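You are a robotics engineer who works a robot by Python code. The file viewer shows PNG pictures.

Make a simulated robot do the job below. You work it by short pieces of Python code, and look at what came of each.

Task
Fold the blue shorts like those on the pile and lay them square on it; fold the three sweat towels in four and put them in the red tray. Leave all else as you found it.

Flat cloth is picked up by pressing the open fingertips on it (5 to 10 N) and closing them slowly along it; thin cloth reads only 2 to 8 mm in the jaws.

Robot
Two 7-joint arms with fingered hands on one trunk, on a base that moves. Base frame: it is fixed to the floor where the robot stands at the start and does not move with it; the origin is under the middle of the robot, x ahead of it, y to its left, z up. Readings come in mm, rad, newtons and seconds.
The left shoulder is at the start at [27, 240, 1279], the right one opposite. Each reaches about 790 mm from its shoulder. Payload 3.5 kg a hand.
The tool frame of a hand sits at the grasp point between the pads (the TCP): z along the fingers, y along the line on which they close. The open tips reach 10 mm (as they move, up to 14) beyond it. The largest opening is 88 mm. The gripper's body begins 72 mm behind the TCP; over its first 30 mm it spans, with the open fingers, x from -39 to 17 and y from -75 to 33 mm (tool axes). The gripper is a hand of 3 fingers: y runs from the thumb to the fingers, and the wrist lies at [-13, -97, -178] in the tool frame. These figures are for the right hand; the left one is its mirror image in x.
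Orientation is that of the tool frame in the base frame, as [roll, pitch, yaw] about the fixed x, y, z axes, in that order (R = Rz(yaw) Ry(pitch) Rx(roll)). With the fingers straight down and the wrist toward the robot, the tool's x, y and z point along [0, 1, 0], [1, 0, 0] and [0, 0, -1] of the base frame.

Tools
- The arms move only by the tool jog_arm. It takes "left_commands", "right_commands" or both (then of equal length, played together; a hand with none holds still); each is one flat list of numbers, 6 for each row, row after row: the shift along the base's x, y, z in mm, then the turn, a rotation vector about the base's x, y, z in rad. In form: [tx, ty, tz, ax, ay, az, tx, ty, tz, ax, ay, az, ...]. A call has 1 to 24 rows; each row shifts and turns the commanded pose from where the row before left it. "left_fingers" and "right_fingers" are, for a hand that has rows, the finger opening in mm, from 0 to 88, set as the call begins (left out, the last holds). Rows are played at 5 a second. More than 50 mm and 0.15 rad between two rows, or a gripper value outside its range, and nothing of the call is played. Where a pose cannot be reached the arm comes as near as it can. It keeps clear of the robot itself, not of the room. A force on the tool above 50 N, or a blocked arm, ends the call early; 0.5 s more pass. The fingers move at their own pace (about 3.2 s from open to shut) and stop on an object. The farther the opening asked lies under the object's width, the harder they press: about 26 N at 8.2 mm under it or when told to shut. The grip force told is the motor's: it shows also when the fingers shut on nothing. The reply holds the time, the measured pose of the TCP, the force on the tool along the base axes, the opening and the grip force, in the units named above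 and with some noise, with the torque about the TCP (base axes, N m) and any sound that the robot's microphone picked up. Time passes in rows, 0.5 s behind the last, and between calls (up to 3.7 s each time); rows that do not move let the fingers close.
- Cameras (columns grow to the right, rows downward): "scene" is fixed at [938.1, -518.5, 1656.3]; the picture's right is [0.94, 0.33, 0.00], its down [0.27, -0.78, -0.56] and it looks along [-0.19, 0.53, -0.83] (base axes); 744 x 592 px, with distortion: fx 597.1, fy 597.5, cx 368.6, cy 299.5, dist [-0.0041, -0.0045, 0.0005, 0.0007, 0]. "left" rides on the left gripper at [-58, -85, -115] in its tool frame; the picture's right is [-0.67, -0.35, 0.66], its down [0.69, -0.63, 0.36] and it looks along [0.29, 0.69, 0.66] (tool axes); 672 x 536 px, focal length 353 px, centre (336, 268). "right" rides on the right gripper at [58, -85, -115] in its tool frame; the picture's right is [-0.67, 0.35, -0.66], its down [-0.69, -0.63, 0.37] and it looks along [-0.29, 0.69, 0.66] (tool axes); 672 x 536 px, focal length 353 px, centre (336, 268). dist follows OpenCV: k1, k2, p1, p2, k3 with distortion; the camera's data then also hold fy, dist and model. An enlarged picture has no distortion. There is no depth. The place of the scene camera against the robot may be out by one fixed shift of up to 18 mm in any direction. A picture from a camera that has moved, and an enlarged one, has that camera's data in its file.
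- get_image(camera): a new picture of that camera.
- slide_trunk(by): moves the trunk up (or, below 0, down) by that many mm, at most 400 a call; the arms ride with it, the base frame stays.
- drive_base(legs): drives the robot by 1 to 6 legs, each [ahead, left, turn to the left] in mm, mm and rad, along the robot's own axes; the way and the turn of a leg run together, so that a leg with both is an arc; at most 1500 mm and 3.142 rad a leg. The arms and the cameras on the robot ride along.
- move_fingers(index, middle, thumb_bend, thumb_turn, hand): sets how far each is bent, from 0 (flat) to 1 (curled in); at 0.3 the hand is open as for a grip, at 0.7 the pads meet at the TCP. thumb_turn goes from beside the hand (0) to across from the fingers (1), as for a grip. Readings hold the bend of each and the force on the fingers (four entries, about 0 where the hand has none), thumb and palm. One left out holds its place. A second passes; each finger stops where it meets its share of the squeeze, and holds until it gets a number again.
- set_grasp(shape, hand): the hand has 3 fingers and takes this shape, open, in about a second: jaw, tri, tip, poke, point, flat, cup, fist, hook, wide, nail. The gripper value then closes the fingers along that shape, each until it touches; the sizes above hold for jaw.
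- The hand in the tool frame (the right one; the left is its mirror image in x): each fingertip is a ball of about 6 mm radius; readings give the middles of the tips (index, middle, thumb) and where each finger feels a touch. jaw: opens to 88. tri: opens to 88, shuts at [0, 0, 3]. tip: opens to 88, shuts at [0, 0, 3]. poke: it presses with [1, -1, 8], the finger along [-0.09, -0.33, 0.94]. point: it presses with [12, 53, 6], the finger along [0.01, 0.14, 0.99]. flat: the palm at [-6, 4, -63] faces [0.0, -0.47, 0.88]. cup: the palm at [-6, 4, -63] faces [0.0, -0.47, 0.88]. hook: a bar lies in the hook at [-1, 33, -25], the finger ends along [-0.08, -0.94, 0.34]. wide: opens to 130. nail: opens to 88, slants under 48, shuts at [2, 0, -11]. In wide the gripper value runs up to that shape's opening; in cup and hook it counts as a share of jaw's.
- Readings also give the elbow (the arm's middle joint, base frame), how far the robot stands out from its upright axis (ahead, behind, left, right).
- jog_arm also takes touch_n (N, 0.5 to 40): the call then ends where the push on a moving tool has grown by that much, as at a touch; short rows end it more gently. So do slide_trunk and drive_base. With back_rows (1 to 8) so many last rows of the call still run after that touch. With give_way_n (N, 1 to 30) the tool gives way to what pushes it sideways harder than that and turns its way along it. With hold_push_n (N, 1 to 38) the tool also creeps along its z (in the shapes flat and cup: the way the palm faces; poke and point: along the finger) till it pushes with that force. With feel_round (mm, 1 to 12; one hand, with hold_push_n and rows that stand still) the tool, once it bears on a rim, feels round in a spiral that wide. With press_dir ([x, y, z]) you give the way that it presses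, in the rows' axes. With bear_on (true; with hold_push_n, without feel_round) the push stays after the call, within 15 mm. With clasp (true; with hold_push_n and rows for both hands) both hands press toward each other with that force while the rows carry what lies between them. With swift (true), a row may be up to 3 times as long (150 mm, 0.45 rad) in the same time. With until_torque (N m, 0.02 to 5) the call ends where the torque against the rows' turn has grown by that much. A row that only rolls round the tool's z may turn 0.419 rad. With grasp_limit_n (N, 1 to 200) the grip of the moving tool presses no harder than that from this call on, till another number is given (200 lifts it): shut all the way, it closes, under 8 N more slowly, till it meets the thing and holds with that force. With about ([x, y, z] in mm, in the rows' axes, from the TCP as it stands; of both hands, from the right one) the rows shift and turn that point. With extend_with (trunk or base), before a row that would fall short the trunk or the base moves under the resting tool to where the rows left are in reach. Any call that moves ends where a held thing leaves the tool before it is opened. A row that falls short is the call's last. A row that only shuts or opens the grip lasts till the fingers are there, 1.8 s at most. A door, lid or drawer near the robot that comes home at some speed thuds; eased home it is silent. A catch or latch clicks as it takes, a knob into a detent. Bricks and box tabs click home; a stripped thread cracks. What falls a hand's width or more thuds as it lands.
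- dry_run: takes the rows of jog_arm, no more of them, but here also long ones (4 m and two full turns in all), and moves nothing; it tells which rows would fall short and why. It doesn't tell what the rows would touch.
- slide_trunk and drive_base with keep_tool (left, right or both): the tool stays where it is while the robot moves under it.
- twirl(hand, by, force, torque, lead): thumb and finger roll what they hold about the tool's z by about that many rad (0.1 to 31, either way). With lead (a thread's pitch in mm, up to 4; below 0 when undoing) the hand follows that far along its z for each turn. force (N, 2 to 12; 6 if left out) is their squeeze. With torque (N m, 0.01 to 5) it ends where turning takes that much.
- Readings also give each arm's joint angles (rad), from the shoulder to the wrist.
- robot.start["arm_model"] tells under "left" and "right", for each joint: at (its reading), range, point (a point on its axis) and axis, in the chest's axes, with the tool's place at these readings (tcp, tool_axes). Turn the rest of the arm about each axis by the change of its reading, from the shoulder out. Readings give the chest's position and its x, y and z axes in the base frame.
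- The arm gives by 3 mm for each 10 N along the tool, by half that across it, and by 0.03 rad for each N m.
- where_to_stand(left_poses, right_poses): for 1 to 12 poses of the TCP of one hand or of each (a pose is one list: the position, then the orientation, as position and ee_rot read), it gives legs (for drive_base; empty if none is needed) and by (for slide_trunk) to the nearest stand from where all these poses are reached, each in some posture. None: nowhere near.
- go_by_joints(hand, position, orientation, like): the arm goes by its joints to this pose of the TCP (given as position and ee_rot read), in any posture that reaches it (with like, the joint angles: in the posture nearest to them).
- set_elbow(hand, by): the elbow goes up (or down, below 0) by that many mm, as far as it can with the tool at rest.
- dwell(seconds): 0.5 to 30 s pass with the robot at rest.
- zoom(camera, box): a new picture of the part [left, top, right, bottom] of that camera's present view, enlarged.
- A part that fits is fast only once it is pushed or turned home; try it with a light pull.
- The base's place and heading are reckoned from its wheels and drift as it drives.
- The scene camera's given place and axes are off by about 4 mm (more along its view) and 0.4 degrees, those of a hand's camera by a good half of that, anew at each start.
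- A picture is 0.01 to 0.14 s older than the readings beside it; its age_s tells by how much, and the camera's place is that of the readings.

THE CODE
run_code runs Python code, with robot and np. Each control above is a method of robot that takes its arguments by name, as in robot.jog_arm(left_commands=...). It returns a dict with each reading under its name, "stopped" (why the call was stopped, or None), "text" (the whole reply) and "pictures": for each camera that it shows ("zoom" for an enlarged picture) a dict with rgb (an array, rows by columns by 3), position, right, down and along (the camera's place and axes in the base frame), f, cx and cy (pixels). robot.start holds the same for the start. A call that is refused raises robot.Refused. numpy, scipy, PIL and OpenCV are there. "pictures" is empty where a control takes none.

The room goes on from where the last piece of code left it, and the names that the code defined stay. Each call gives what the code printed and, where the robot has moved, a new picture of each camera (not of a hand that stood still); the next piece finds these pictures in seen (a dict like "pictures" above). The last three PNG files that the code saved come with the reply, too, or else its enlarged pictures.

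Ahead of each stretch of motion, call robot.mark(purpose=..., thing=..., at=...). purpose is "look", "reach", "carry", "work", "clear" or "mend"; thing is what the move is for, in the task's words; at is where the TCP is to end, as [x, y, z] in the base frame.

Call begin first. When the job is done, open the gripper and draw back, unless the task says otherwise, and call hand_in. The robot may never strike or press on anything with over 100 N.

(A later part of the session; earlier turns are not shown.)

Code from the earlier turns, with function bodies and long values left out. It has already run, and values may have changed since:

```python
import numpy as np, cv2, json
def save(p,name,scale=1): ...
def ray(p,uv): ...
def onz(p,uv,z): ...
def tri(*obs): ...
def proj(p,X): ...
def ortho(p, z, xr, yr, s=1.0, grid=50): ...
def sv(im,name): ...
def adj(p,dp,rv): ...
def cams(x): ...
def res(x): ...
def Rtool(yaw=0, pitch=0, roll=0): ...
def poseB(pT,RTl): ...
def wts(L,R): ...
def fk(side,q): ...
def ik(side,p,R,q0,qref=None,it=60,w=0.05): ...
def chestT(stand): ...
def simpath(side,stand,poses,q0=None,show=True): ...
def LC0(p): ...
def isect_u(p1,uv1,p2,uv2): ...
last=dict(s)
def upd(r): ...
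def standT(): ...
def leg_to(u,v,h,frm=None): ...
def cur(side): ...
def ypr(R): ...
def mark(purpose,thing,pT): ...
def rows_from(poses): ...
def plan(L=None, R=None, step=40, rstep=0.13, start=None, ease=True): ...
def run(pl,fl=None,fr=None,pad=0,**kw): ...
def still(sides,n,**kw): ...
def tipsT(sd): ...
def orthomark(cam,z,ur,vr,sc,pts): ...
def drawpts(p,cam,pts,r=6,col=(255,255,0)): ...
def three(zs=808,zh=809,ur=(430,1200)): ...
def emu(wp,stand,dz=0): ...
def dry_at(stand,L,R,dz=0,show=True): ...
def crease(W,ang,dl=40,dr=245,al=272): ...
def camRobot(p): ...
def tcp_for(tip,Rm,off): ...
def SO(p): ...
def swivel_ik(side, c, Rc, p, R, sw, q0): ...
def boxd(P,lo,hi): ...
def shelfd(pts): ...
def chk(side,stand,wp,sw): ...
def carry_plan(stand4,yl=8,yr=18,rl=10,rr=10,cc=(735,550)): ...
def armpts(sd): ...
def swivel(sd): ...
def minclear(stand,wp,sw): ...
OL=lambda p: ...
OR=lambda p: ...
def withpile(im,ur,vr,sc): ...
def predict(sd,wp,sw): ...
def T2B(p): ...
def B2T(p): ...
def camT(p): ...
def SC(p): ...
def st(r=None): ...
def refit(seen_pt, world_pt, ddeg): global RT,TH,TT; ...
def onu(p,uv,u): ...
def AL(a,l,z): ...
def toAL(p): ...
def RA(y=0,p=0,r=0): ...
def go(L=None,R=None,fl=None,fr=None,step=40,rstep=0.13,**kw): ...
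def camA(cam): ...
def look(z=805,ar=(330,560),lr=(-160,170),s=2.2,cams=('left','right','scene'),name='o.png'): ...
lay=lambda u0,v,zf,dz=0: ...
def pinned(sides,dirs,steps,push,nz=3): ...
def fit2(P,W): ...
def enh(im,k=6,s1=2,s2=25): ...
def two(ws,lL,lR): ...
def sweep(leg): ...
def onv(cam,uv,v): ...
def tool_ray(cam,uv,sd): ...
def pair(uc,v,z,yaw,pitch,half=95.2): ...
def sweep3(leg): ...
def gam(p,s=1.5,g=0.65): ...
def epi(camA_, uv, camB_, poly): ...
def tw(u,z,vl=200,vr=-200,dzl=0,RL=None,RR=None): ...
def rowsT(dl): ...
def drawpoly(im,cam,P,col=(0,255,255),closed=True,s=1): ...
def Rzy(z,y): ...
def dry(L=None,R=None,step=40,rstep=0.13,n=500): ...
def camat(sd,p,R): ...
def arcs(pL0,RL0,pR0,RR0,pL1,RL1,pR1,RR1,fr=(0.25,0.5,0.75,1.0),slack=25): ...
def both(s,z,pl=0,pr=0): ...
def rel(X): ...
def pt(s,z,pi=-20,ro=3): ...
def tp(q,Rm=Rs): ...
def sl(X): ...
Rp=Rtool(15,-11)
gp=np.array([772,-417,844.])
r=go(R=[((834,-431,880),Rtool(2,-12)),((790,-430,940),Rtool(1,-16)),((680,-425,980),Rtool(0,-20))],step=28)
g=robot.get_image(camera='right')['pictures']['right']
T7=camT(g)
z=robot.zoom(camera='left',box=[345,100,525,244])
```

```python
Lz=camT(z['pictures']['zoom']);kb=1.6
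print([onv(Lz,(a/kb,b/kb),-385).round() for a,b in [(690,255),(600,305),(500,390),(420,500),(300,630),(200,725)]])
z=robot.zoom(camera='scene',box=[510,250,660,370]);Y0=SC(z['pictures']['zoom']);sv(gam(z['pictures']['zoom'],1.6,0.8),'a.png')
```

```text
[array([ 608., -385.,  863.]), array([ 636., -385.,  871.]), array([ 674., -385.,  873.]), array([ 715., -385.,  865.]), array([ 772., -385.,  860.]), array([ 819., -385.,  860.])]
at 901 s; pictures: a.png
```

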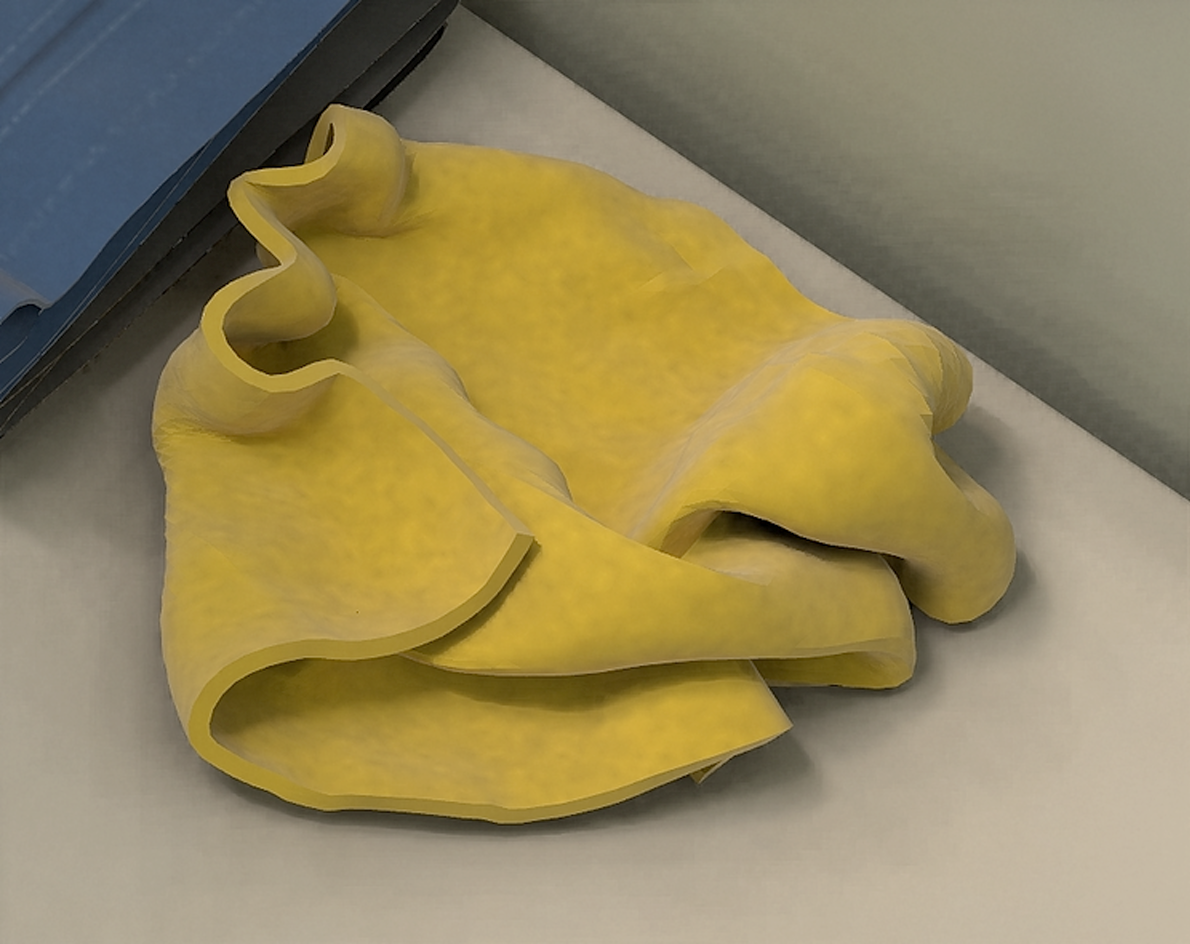

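```python
ky=1.6
for nm,px in [('P',(528,540)),('long',(440,445)),('long2',(338,365)),('short',(470,610)),('short2',(390,645)),('short3',(290,650)),('Q',(790,727)),('Qlong',(750,662)),('Qshort',(700,768)),('Qshort2',(600,803))]:
    print(nm,[onz(Y0,(px[0]/ky,px[1]/ky),zz).round() for zz in (820,840,860)])
```

```text
P [array([923., 592., 820.]), array([927., 577., 840.]), array([931., 562., 860.])]
long [array([896., 598., 820.]), array([900., 583., 840.]), array([904., 568., 860.])]
long2 [array([868., 600., 820.]), array([873., 585., 840.]), array([878., 570., 860.])]
short [array([925., 568., 820.]), array([929., 554., 840.]), array([932., 540., 860.])]
short2 [array([919., 549., 820.]), array([923., 535., 840.]), array([926., 521., 860.])]
short3 [array([905., 533., 820.]), array([909., 519., 840.]), array([913., 506., 860.])]
Q [array([988., 593., 820.]), array([990., 578., 840.]), array([992., 563., 860.])]
Qlong [array([974., 601., 820.]), array([976., 586., 840.]), array([978., 570., 860.])]
Qshort [array([981., 571., 820.]), array([983., 557., 840.]), array([986., 542., 860.])]
Qshort2 [array([972., 549., 820.]), array([974., 535., 840.]), array([977., 521., 860.])]
at 901 s; pictures: none, as the robot has not moved
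```

```python
Lw=[((780,350,1020),Rtool(-35,10)),((885,520,950),Rtool(8,0))]
predict('left',Lw+[((915,552,845),Rtool(10,-10))],70)
mark('reach','yellow sweat towel',(915,552,845))
r=go(L=Lw,step=36,fl=52)
z=robot.zoom(camera='left',box=[230,230,560,494]);Y1=camT(z['pictures']['zoom']);sv(gam(z['pictures']['zoom'],1.6,0.8),'a.png')
```

```text
left [ 780  350 1020] e 0 sw 70 E [ 443.  578. 1120.] W [ 684.  433. 1178.] shelf 116
left [885 520 950] e 0 sw 70 E [ 503.  556. 1116.] W [ 787.  519. 1128.] shelf 164
left [915 552 845] e 0 sw 70 E [ 574.  499. 1098.] W [ 849.  553. 1037.] shelf 224
stopped: None t 904.6
stand [321.5  60.8  -3.4] chest z 1213.3
left [884.4 520.9 950.4] [ 7.9 -0.2  0.1] F [-0.9 -0.5 -0.3] gap 50.5 grip 0.1 elb [ 520.  567. 1231.] q [ 1.01  1.51 -1.25  1.52  1.44 -0.75  0.88]
right [ 680.1 -424.4  980.3] [  0.3 -19.6  -0.1] F [-0.8  0.9  0.5] gap 26.4 grip 0.0 elb [ 363. -477. 1161.] q [ 0.09  1.4   0.04  1.86  1.83 -1.63  0.73]
at 905 s; pictures: scene, left, a.png
```

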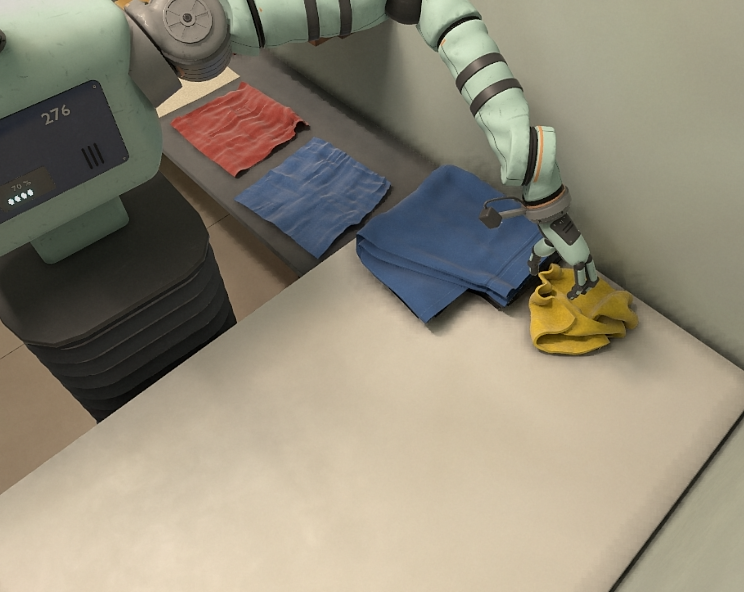

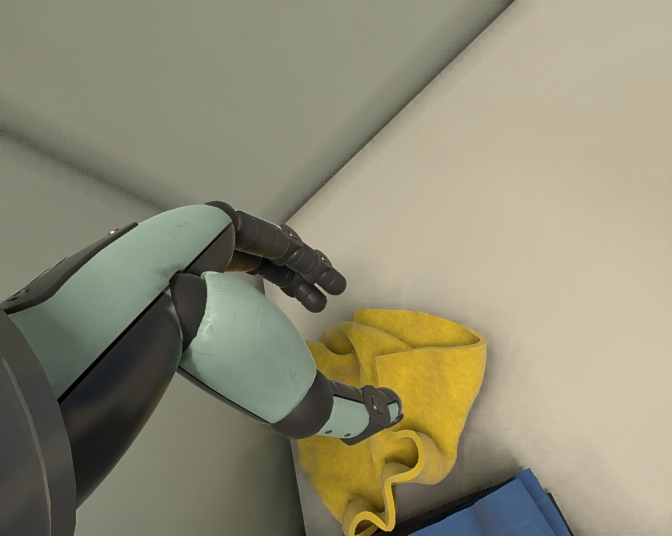

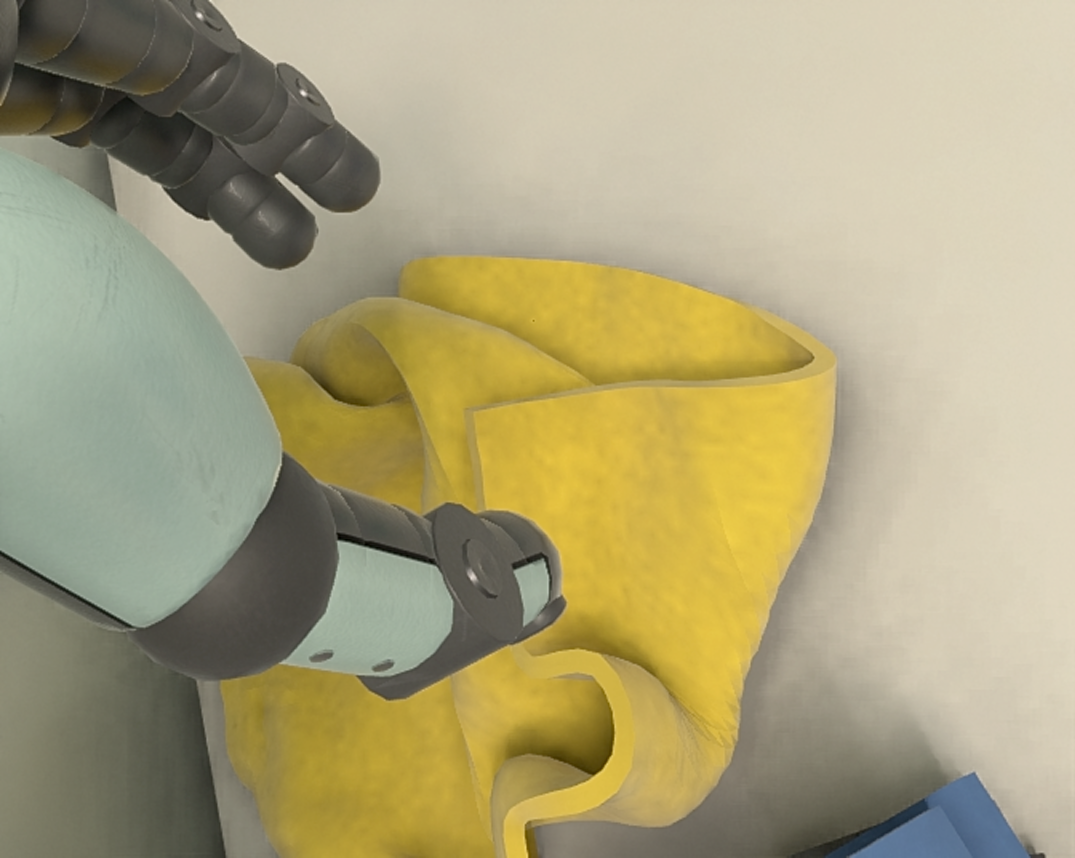

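```python
k1=1.6
print('P',tri((Y0,(528/ky,538/ky)),(Y1,(468/k1,409/k1))))
shortY=np.array([(528,540),(505,575),(470,608),(430,632),(390,645),(330,648),(280,651),(235,670),(205,705)])/ky
for px in [(520,400),(570,391),(640,383),(720,383),(790,378)]:
    X,e=epi(Y1,(px[0]/k1,px[1]/k1),Y0,shortY);print('short',X.round(),round(e,1))
print('long2',tri((Y0,(335/ky,367/ky)),(Y1,(528/k1,665/k1))))
print('Q',tri((Y0,(791/ky,726/ky)),(Y1,(403/k1,268/k1))))
# far silhouette of the ridge under the flap
rid=np.array([(405,655),(450,668),(520,676),(600,672),(700,660),(800,657),(880,652)])/ky
for px in [(590,382),(540,350),(480,322),(420,302)]:
    X,e=epi(Y1,(px[0]/k1,px[1]/k1),Y0,rid);print('ridge edge',X.round(),round(e,1))
rid2=np.array([(440,385),(480,415),(530,450),(572,498),(620,535),(690,565),(770,583)])/ky
for px in [(425,480),(420,420),(400,370)]:
    X,e=epi(Y1,(px[0]/k1,px[1]/k1),Y0,rid2);print('ridge crest',X.round(),round(e,1))
```

```text
P (array([927.2, 574.1, 843.3]), [0.8, 0.8])
short [927. 565. 832.] 0.2
short [925. 554. 827.] 0.2
short [916. 537. 829.] 0.2
short [905. 520. 832.] 0.3
short [902. 508. 824.] 0.0
long2 (array([872.3, 583.7, 839.2]), [0.5, 0.5])
Q (array([988.4, 591.3, 820.6]), [1.4, 1.4])
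ridge edge [927. 552. 820.] 0.3
ridge edge [941. 560. 822.] 0.2
ridge edge [954. 570. 827.] 0.3
ridge edge [966. 581. 833.] 0.4
ridge crest [908. 578. 863.] 0.1
ridge crest [907. 560. 886.] 0.2
ridge crest [937. 579. 858.] 0.0
at 905 s; pictures: none, as the robot has not moved
```

```python
Ry=Rtool(20,-8);gy=np.array([909,554,836.])
mark('reach','yellow sweat towel',gy)
r=go(L=[(gy+[1,0,45],Ry),(gy,Ry)],step=20);print(tipsT('left').round())
z=robot.zoom(camera='scene',box=[510,250,660,370]);sv(gam(z['pictures']['zoom'],1.4,0.8),'a.png')
z=robot.zoom(camera='left',box=[230,220,520,452]);sv(gam(z['pictures']['zoom'],1.5,0.8),'b.png')
```

```text
stopped: None t 906.7
stand [321.5  60.8  -3.4] chest z 1213.3
left [909.7 553.1 835.4] [20.  -7.7  0.2] F [0.2 0.  0.6] gap 50.5 grip 0.1 elb [ 577.  521. 1151.] q [ 0.95  1.15 -1.27  0.97  1.55 -0.76  0.79]
right [ 680.2 -424.5  980.2] [  0.3 -19.6  -0.1] F [-0.8  0.8  0.3] gap 26.4 grip 0.0 elb [ 363. -477. 1161.] q [ 0.09  1.4   0.04  1.86  1.83 -1.63  0.73]
[[940. 559. 827.]
 [935. 573. 828.]
 [879. 542. 837.]]
at 907 s; pictures: scene, left, a.png, b.png
```

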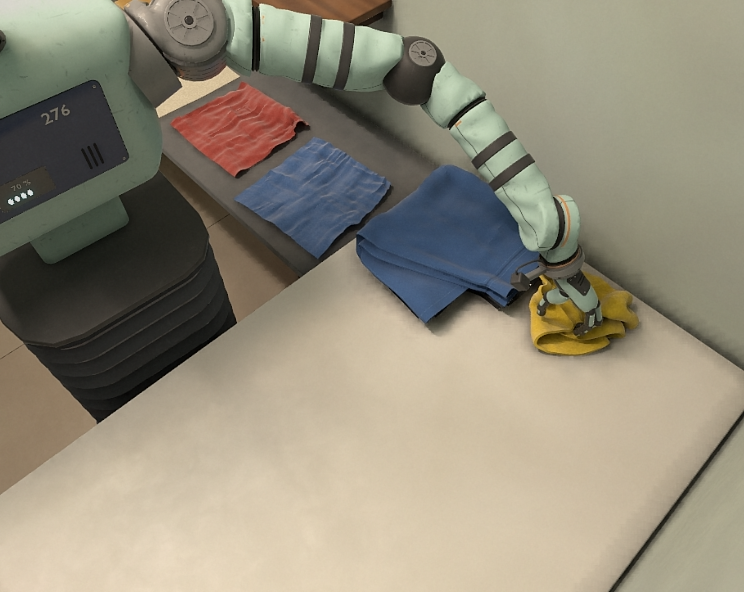

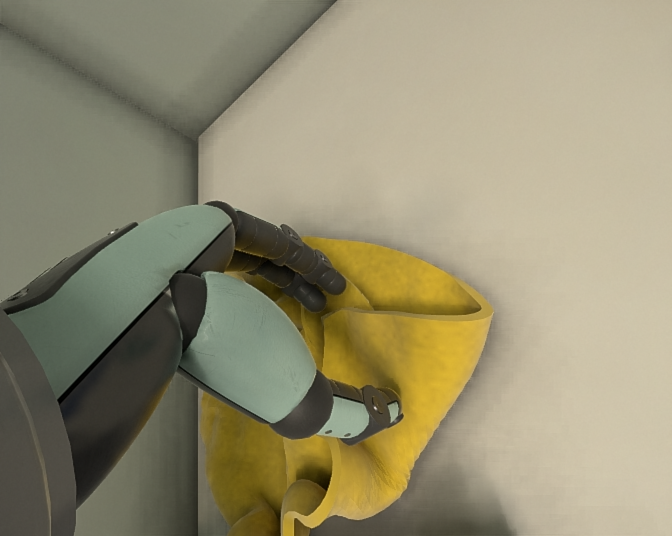

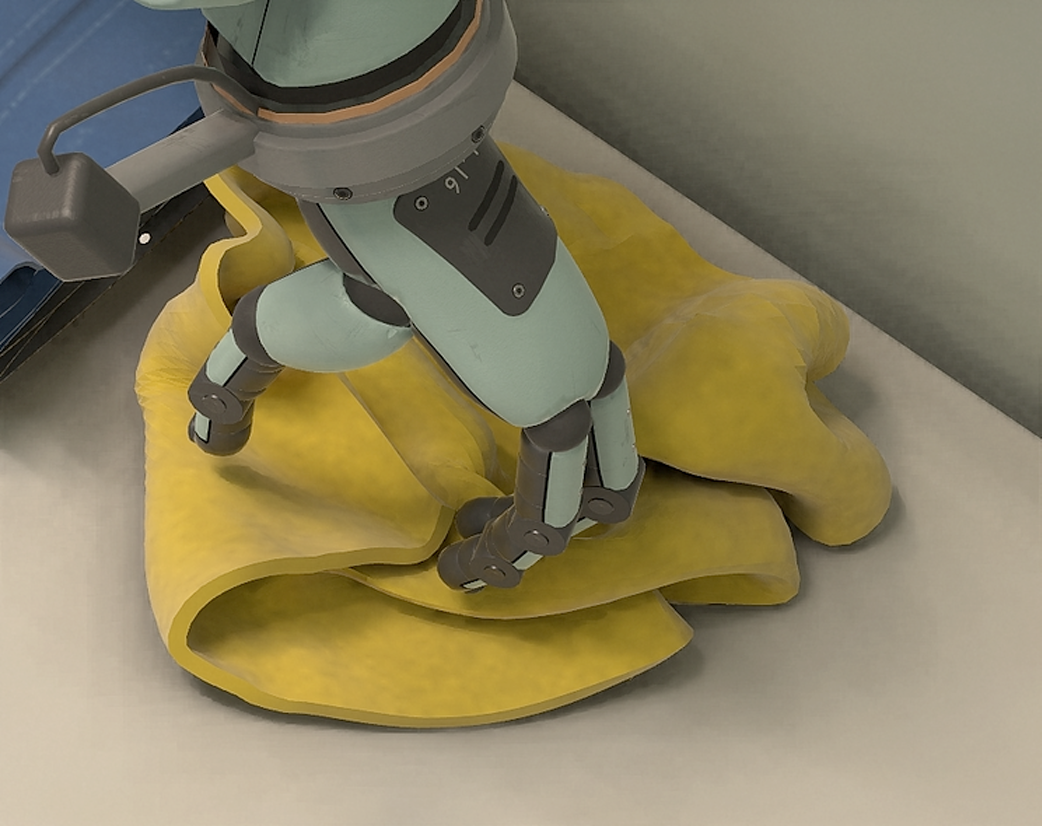

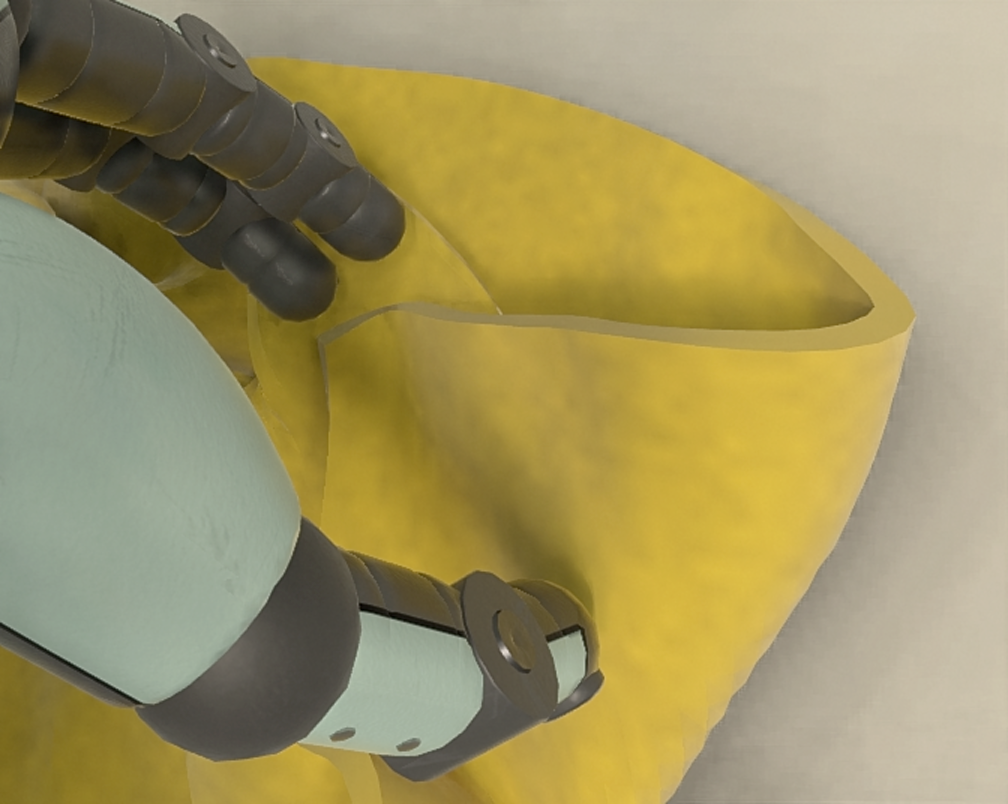

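```python
Y2=camT(z['pictures']['zoom']);z0=robot.zoom(camera='scene',box=[510,250,660,370]);Y3=SC(z0['pictures']['zoom'])
print('corner',tri((Y3,(446/1.4,510/1.4)),(Y2,(322/1.5,343/1.5))))
print('bend',tri((Y3,(432/1.4,547/1.4)),(Y2,(405/1.5,307/1.5))))
hm=np.array([(446,510),(440,535),(430,549),(400,556),(340,558),(280,566),(220,585),(185,620)])/1.4
for px in [(460,315),(550,322),(650,331),(780,341)]:
    X,e=epi(Y2,(px[0]/1.5,px[1]/1.5),Y3,hm);print(X.round(),round(e,1))
T=tipsT('left');print((proj(Y3,T)*1.4).round(),(proj(Y2,T)*1.5).round())
```

```text
corner (array([927.5, 578.2, 821.6]), [0.7, 0.7])
bend (array([930.4, 568.2, 816.4]), [2.7, 2.7])
[922. 553. 823.] 0.3
[914. 537. 828.] 0.2
[908. 525. 830.] 0.1
[903. 512. 824.] 0.2
[[448. 579.]
 [465. 531.]
 [207. 442.]] [[379. 209.]
 [310. 273.]
 [552. 625.]]
at 907 s; pictures: 1222_zoom.png
```

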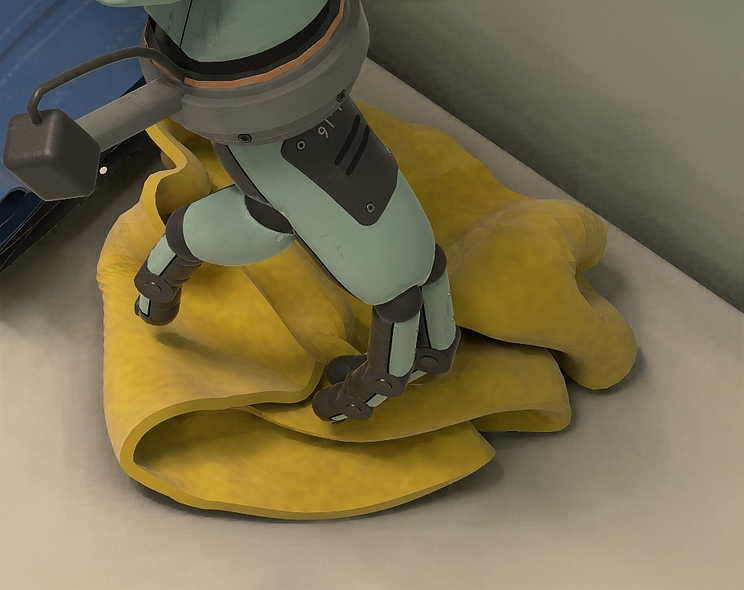

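```python
gy=np.array([906,537,828.])
r=go(L=[((909,545,834),Ry),(gy,Ry)],step=7);print(tipsT('left').round())
z0=robot.zoom(camera='scene',box=[510,270,630,366]);Y3=SC(z0['pictures']['zoom']);sv(gam(z0['pictures']['zoom'],1.4,0.8),'a.png')
z=robot.zoom(camera='left',box=[230,220,520,452]);Y2=camT(z['pictures']['zoom']);sv(gam(z['pictures']['zoom'],1.5,0.8),'b.png')
```

```text
stopped: None t 907.8
stand [321.5  60.8  -3.4] chest z 1213.3
left [906.  536.9 828.2] [20.1 -8.2 -0. ] F [-0.4  0.2 -1.1] gap 50.5 grip 0.1 elb [ 577.  521. 1150.] q [ 0.95  1.15 -1.29  1.02  1.49 -0.76  0.88]
right [ 680.2 -424.5  980.2] [  0.3 -19.7  -0.1] F [-0.6  0.8  0.3] gap 26.4 grip 0.0 elb [ 363. -477. 1161.] q [ 0.09  1.4   0.04  1.86  1.83 -1.63  0.73]
[[937. 543. 819.]
 [932. 556. 820.]
 [875. 526. 830.]]
at 908 s; pictures: scene, left, a.png, b.png
```

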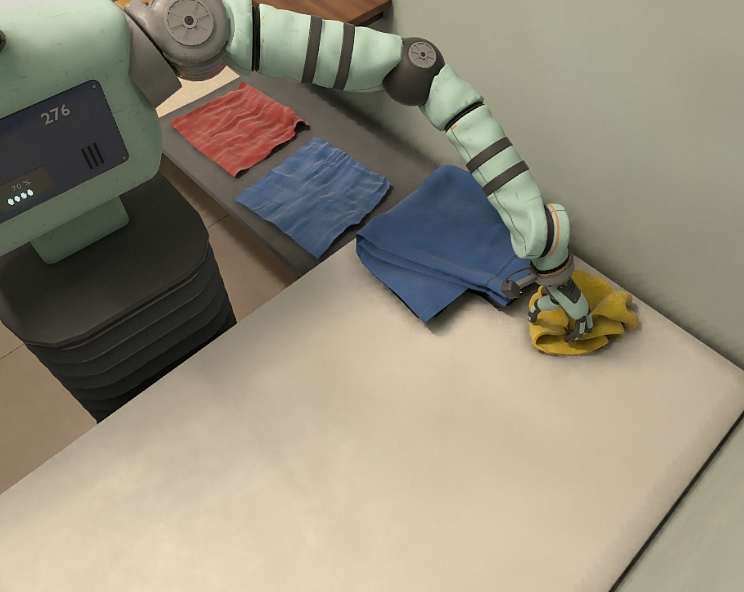

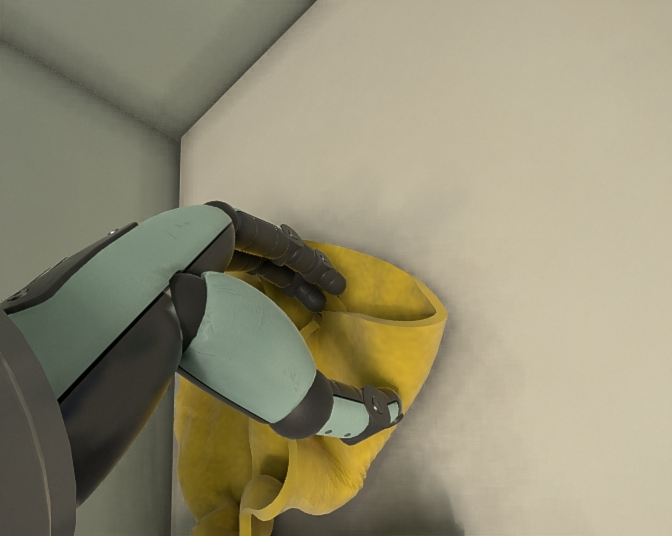

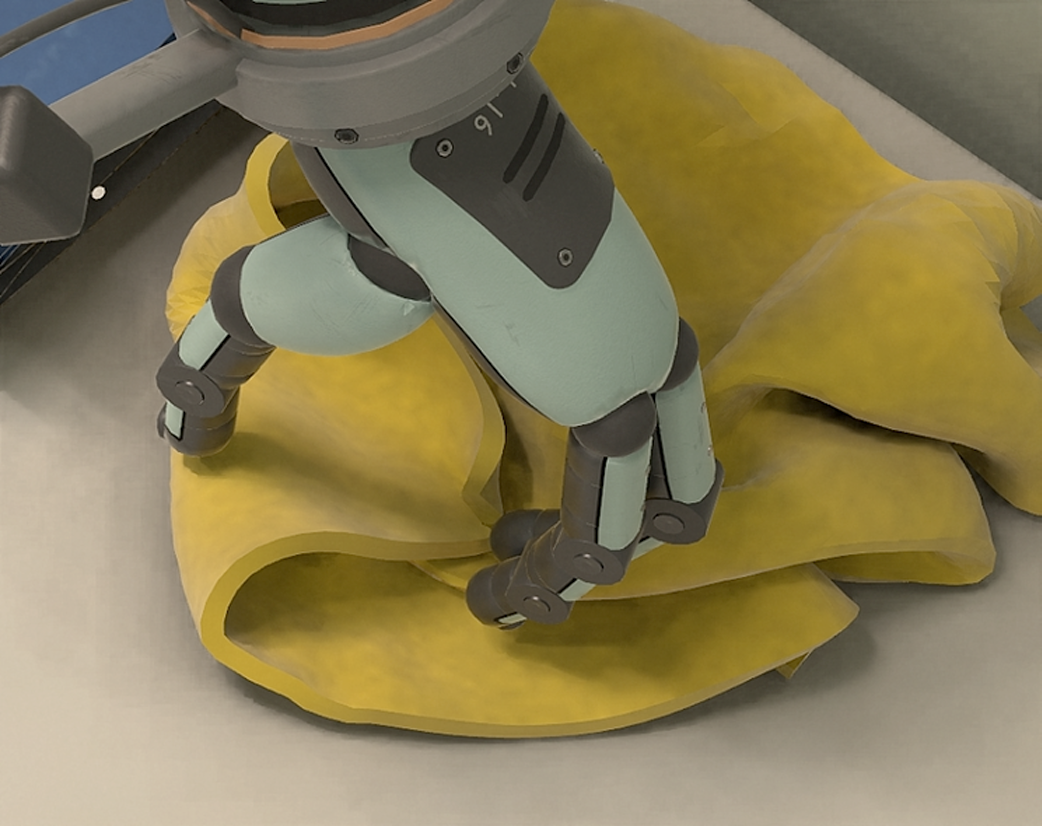

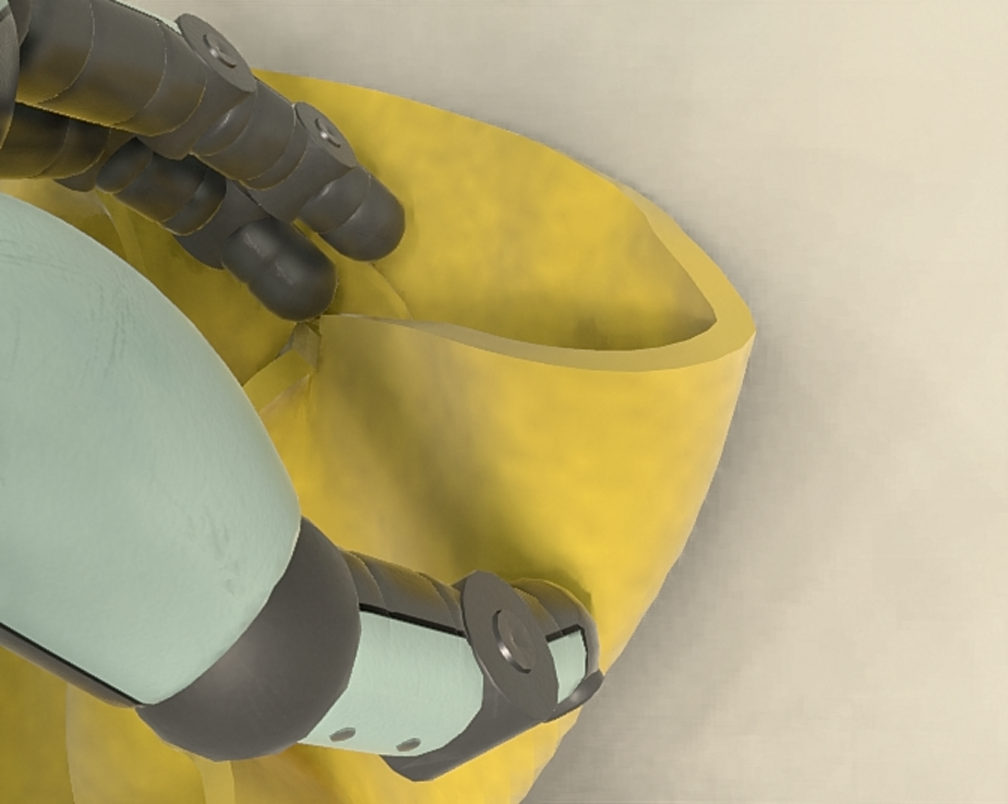

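```python
r=upd(robot.jog_arm(left_commands=rowsT([[0,0,0,0,0,0]]*3+[[0,1,0.8,0,0,0]]*5+[[0,0,0,0,0,0]]*3),left_fingers=0,grasp_limit_n=200));st(r)
z0=robot.zoom(camera='scene',box=[510,270,630,366]);Y3=SC(z0['pictures']['zoom']);sv(gam(z0['pictures']['zoom'],1.4,0.8),'a.png')
z=robot.zoom(camera='left',box=[230,220,520,452]);Y2=camT(z['pictures']['zoom']);sv(gam(z['pictures']['zoom'],1.5,0.8),'b.png')
```

```text
stopped: None t 912.6
stand [321.5  60.8  -3.4] chest z 1213.3
left [906.3 542.  832. ] [20.1 -8.2 -0. ] F [-0.4 -0.3  0.2] gap 0.0 grip 25.9 elb [ 577.  522. 1152.] q [ 0.95  1.16 -1.28  1.02  1.52 -0.77  0.85]
right [ 680.3 -424.5  980.2] [  0.3 -19.7  -0.1] F [-0.9  0.9  0.3] gap 26.4 grip 0.1 elb [ 363. -477. 1161.] q [ 0.09  1.4   0.04  1.86  1.83 -1.63  0.73]
at 913 s; pictures: scene, left, a.png, b.png
```

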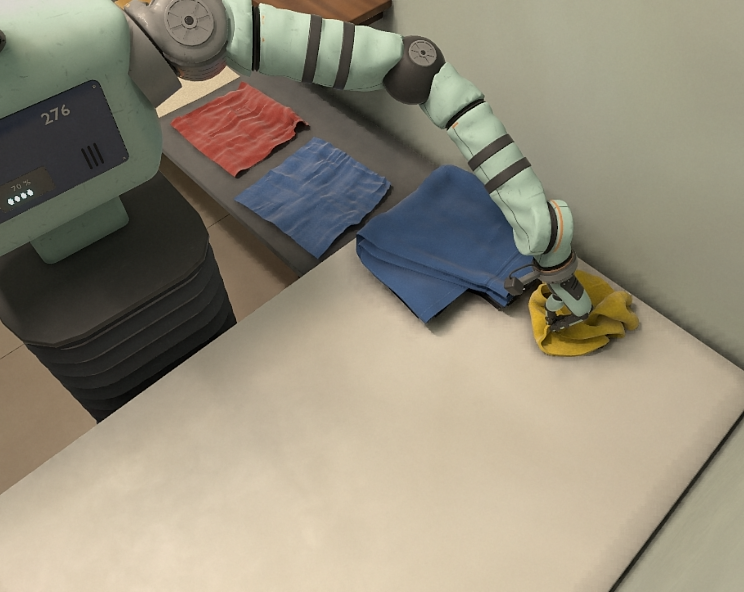

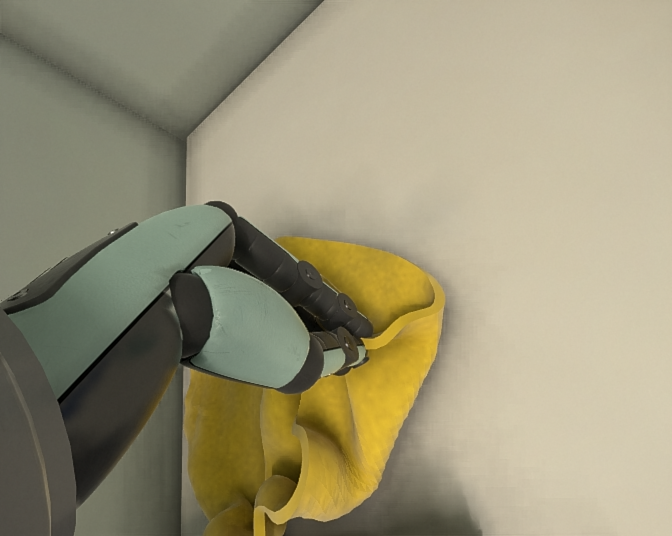

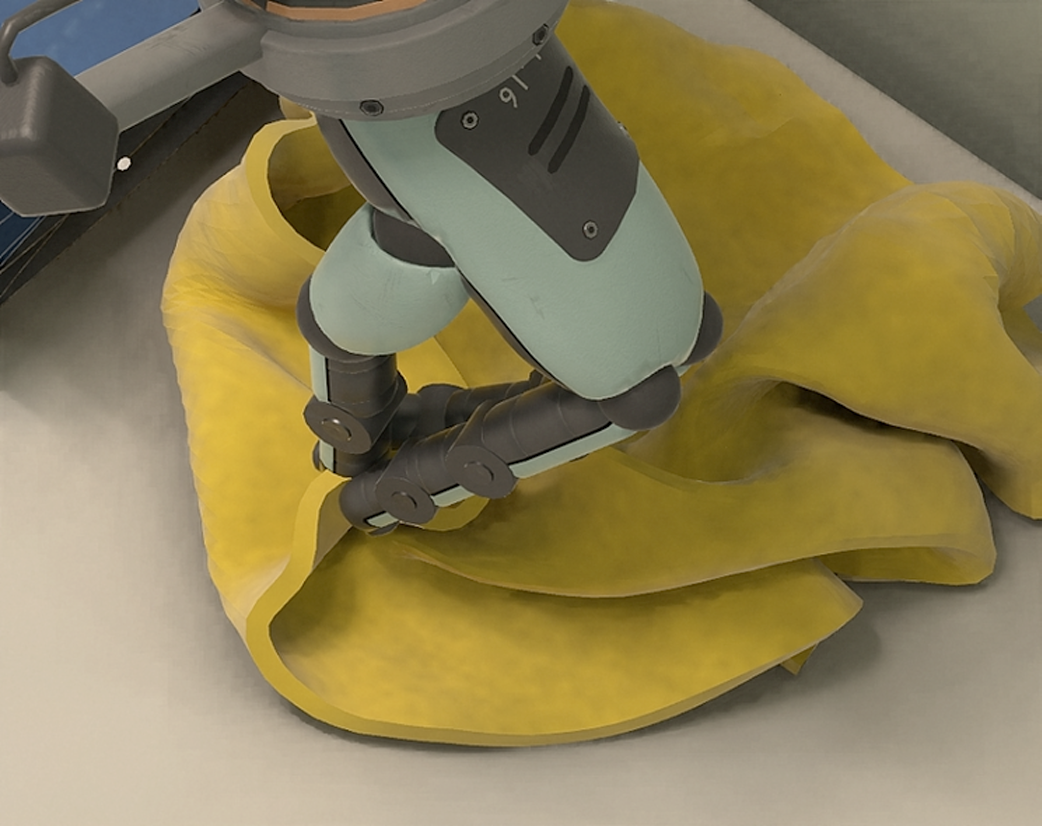

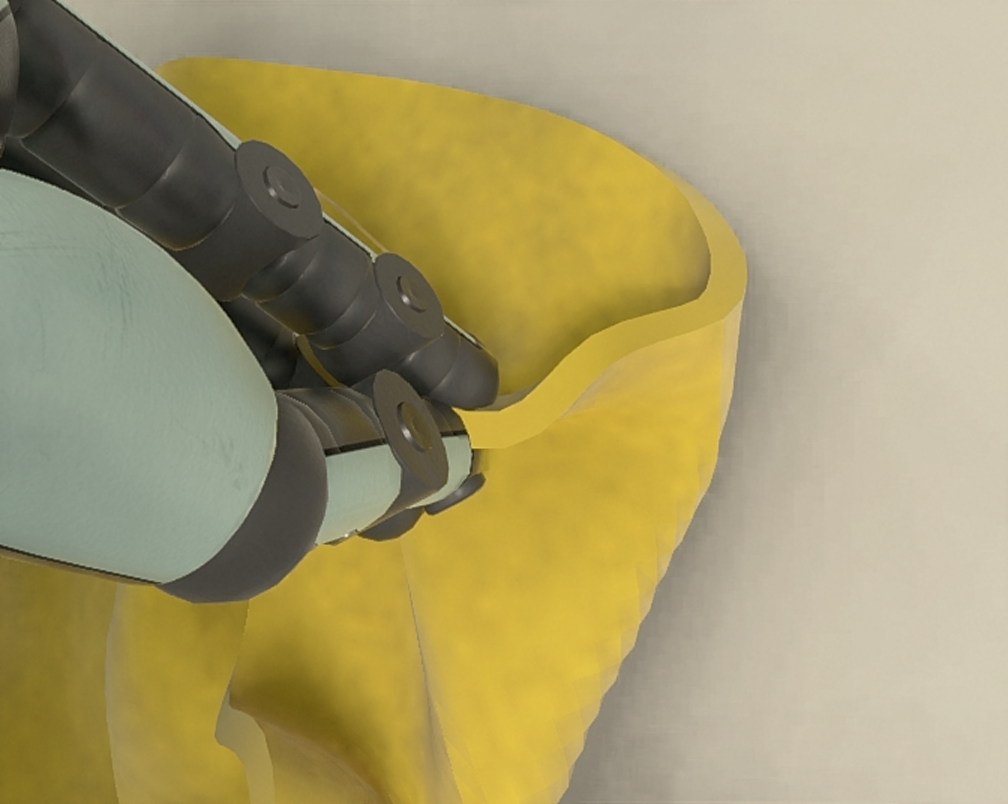

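```python
p,R=cur('left')
mark('work','yellow sweat towel',p+[0,0,75])
r=go(L=[(p+[0,0,25],R),(p+[2,0,75],Rtool(15,0))],step=15);print(last['left_fingertips'])
z0=robot.zoom(camera='scene',box=[495,245,645,365]);sv(gam(z0['pictures']['zoom'],1.4,0.8),'a.png')
z=robot.zoom(camera='left',box=[230,250,520,482]);sv(gam(z['pictures']['zoom'],1.5,0.8),'b.png')
```

```text
stopped: None t 914.5
stand [321.5  60.8  -3.4] chest z 1213.3
left [907.9 541.9 907.4] [15.3 -0.2 -0.2] F [-0.4  0.7 -1.6] gap 0.0 grip 25.4 elb [ 547.  553. 1201.] q [ 0.99  1.37 -1.28  1.31  1.37 -0.72  0.96]
right [ 680.4 -424.5  980.2] [  0.3 -19.7  -0.1] F [-0.7  1.   0.4] gap 26.4 grip 0.1 elb [ 363. -477. 1161.] q [ 0.09  1.4   0.04  1.85  1.83 -1.63  0.73]
[[-5.2, 0.6, 3.6], [9.7, -6.1, 0.2], [0.7, -5.4, 2.0]]
at 915 s; pictures: scene, left, a.png, b.png
```

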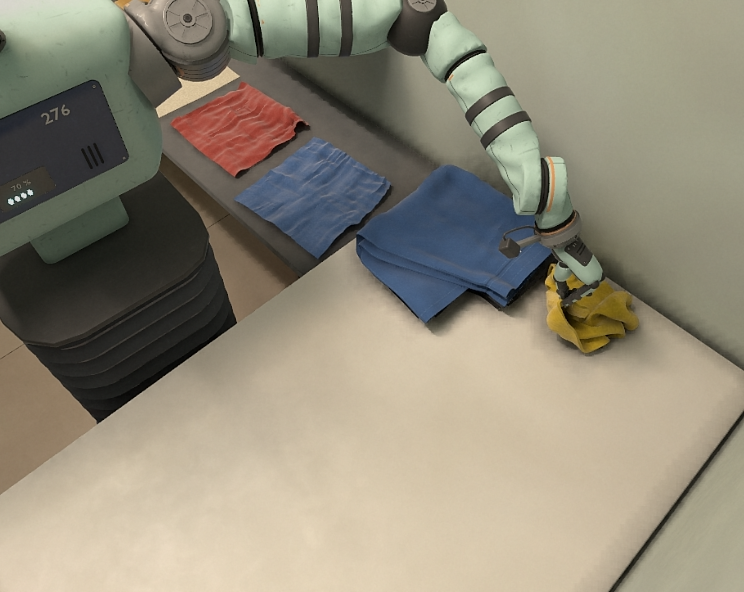

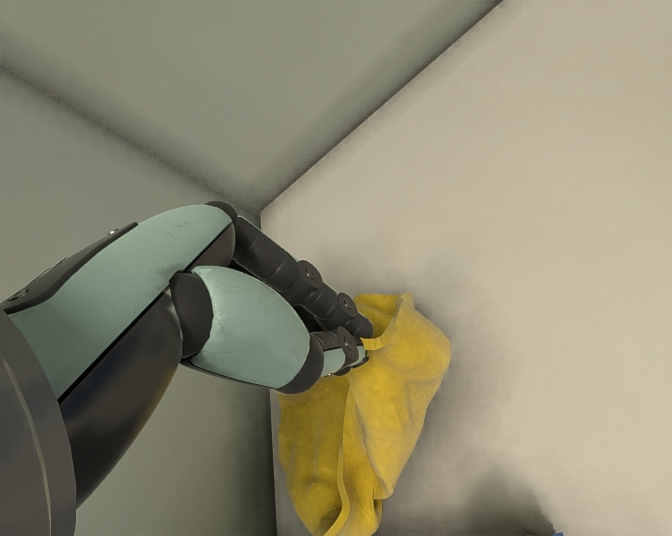

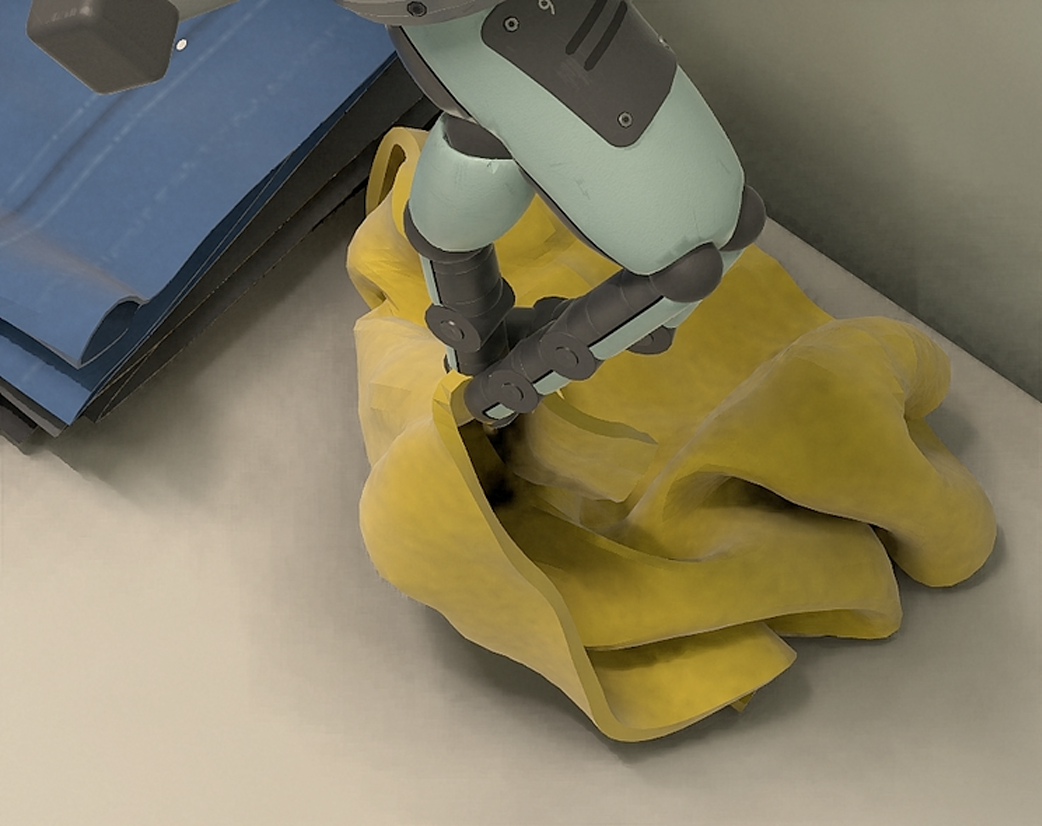

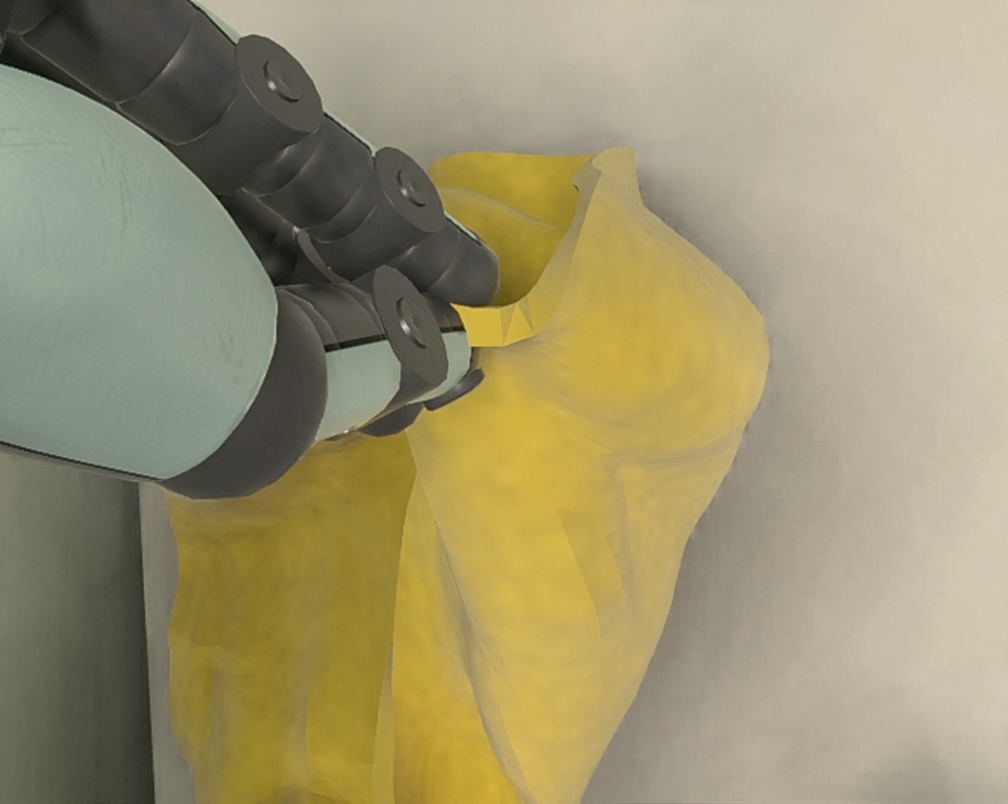

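```python
Lw=[((918,520,1010),Rtool(8,12)),((925,440,1150),Rtool(-8,24)),((905,310,1280),Rtool(-35,30)),((860,190,1345),Rtool(-55,30)),((828,125,1362),Rtool(-65,30))]
Rw=[((690,-380,985),Rtool(0,-14,6)),((705,-310,980),Rtool(-2,-6,20)),((722,-220,965),Rtool(-5,2,38)),((735,-145,952),Rtool(-8,8,54)),((742,-100,945),Rtool(-10,10,62))]
mark('work','yellow sweat towel',Lw[-1][0])
r=go(L=Lw,R=Rw,step=33,fr=42)
```

```text
stopped: None t 920.2
stand [321.5  60.8  -3.4] chest z 1213.2
left [ 828.3  126.2 1361.8] [-65.2  30.1   0.3] F [-0.7 -0.9 -0.1] gap 0.0 grip 25.9 elb [ 610.  480. 1320.] q [ 1.68  1.2  -0.85  1.64  2.34 -1.08  0.14]
right [ 741.2 -101.8  945.2] [-10.    9.8  62.1] F [ 0.6 -1.9  2.9] gap 41.2 grip 0.0 elb [ 332. -303.  935.] q [-0.03  0.43 -0.12  2.1   1.25 -0.82  0.75]
at 921 s; pictures: scene, right, left
```

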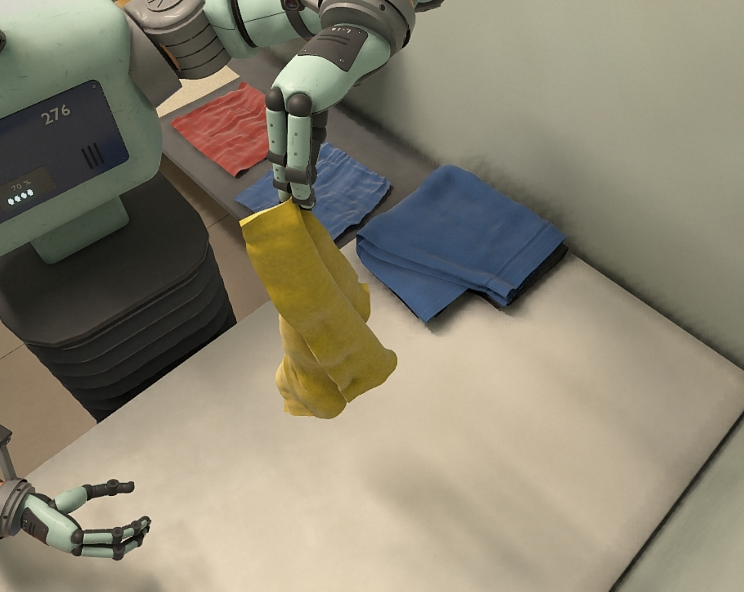

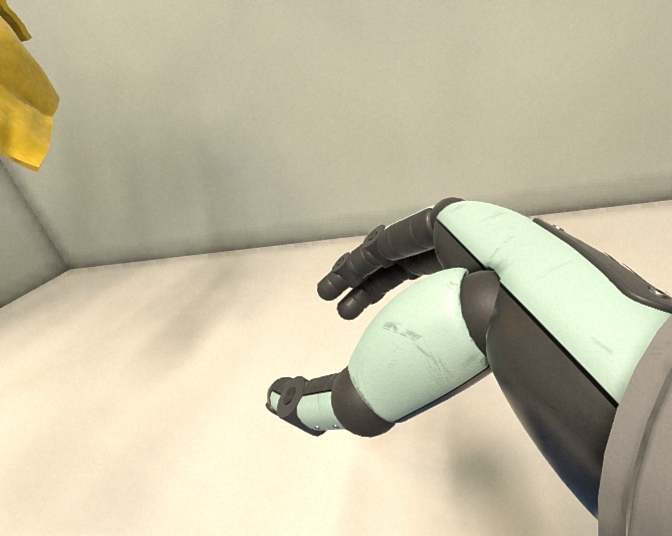

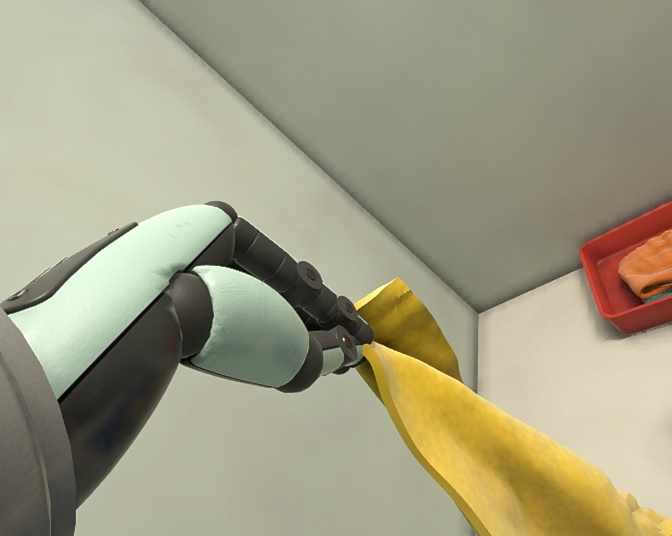

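```python
z1=robot.zoom(camera='scene',box=[200,180,460,430]);A=SC(z1['pictures']['zoom']);sv(gam(z1['pictures']['zoom'],1.7,0.8),'a.png')
z2=robot.zoom(camera='right',box=[0,0,220,190]);B=camT(z2['pictures']['zoom']);sv(gam(z2['pictures']['zoom'],1.2,0.8),'b.png')
z3=robot.zoom(camera='left',box=[300,240,672,536]);C=camT(z3['pictures']['zoom']);sv(gam(z3['pictures']['zoom'],1.4,0.8),'c.png')
cs=SC(seen['scene']);cr=camT(seen['right']);cl=camT(seen['left'])
print(tri((cs,(284,412)),(cr,(39,170))),tri((cs,(240,222)),(cl,(399,278))))
```

```text
(array([ 805.2,   86.1, 1033.2]), [0.3, 0.3]) (array([ 812.1,   91.1, 1356.2]), [1.9, 1.9])
at 928 s; pictures: a.png, b.png, c.png
```

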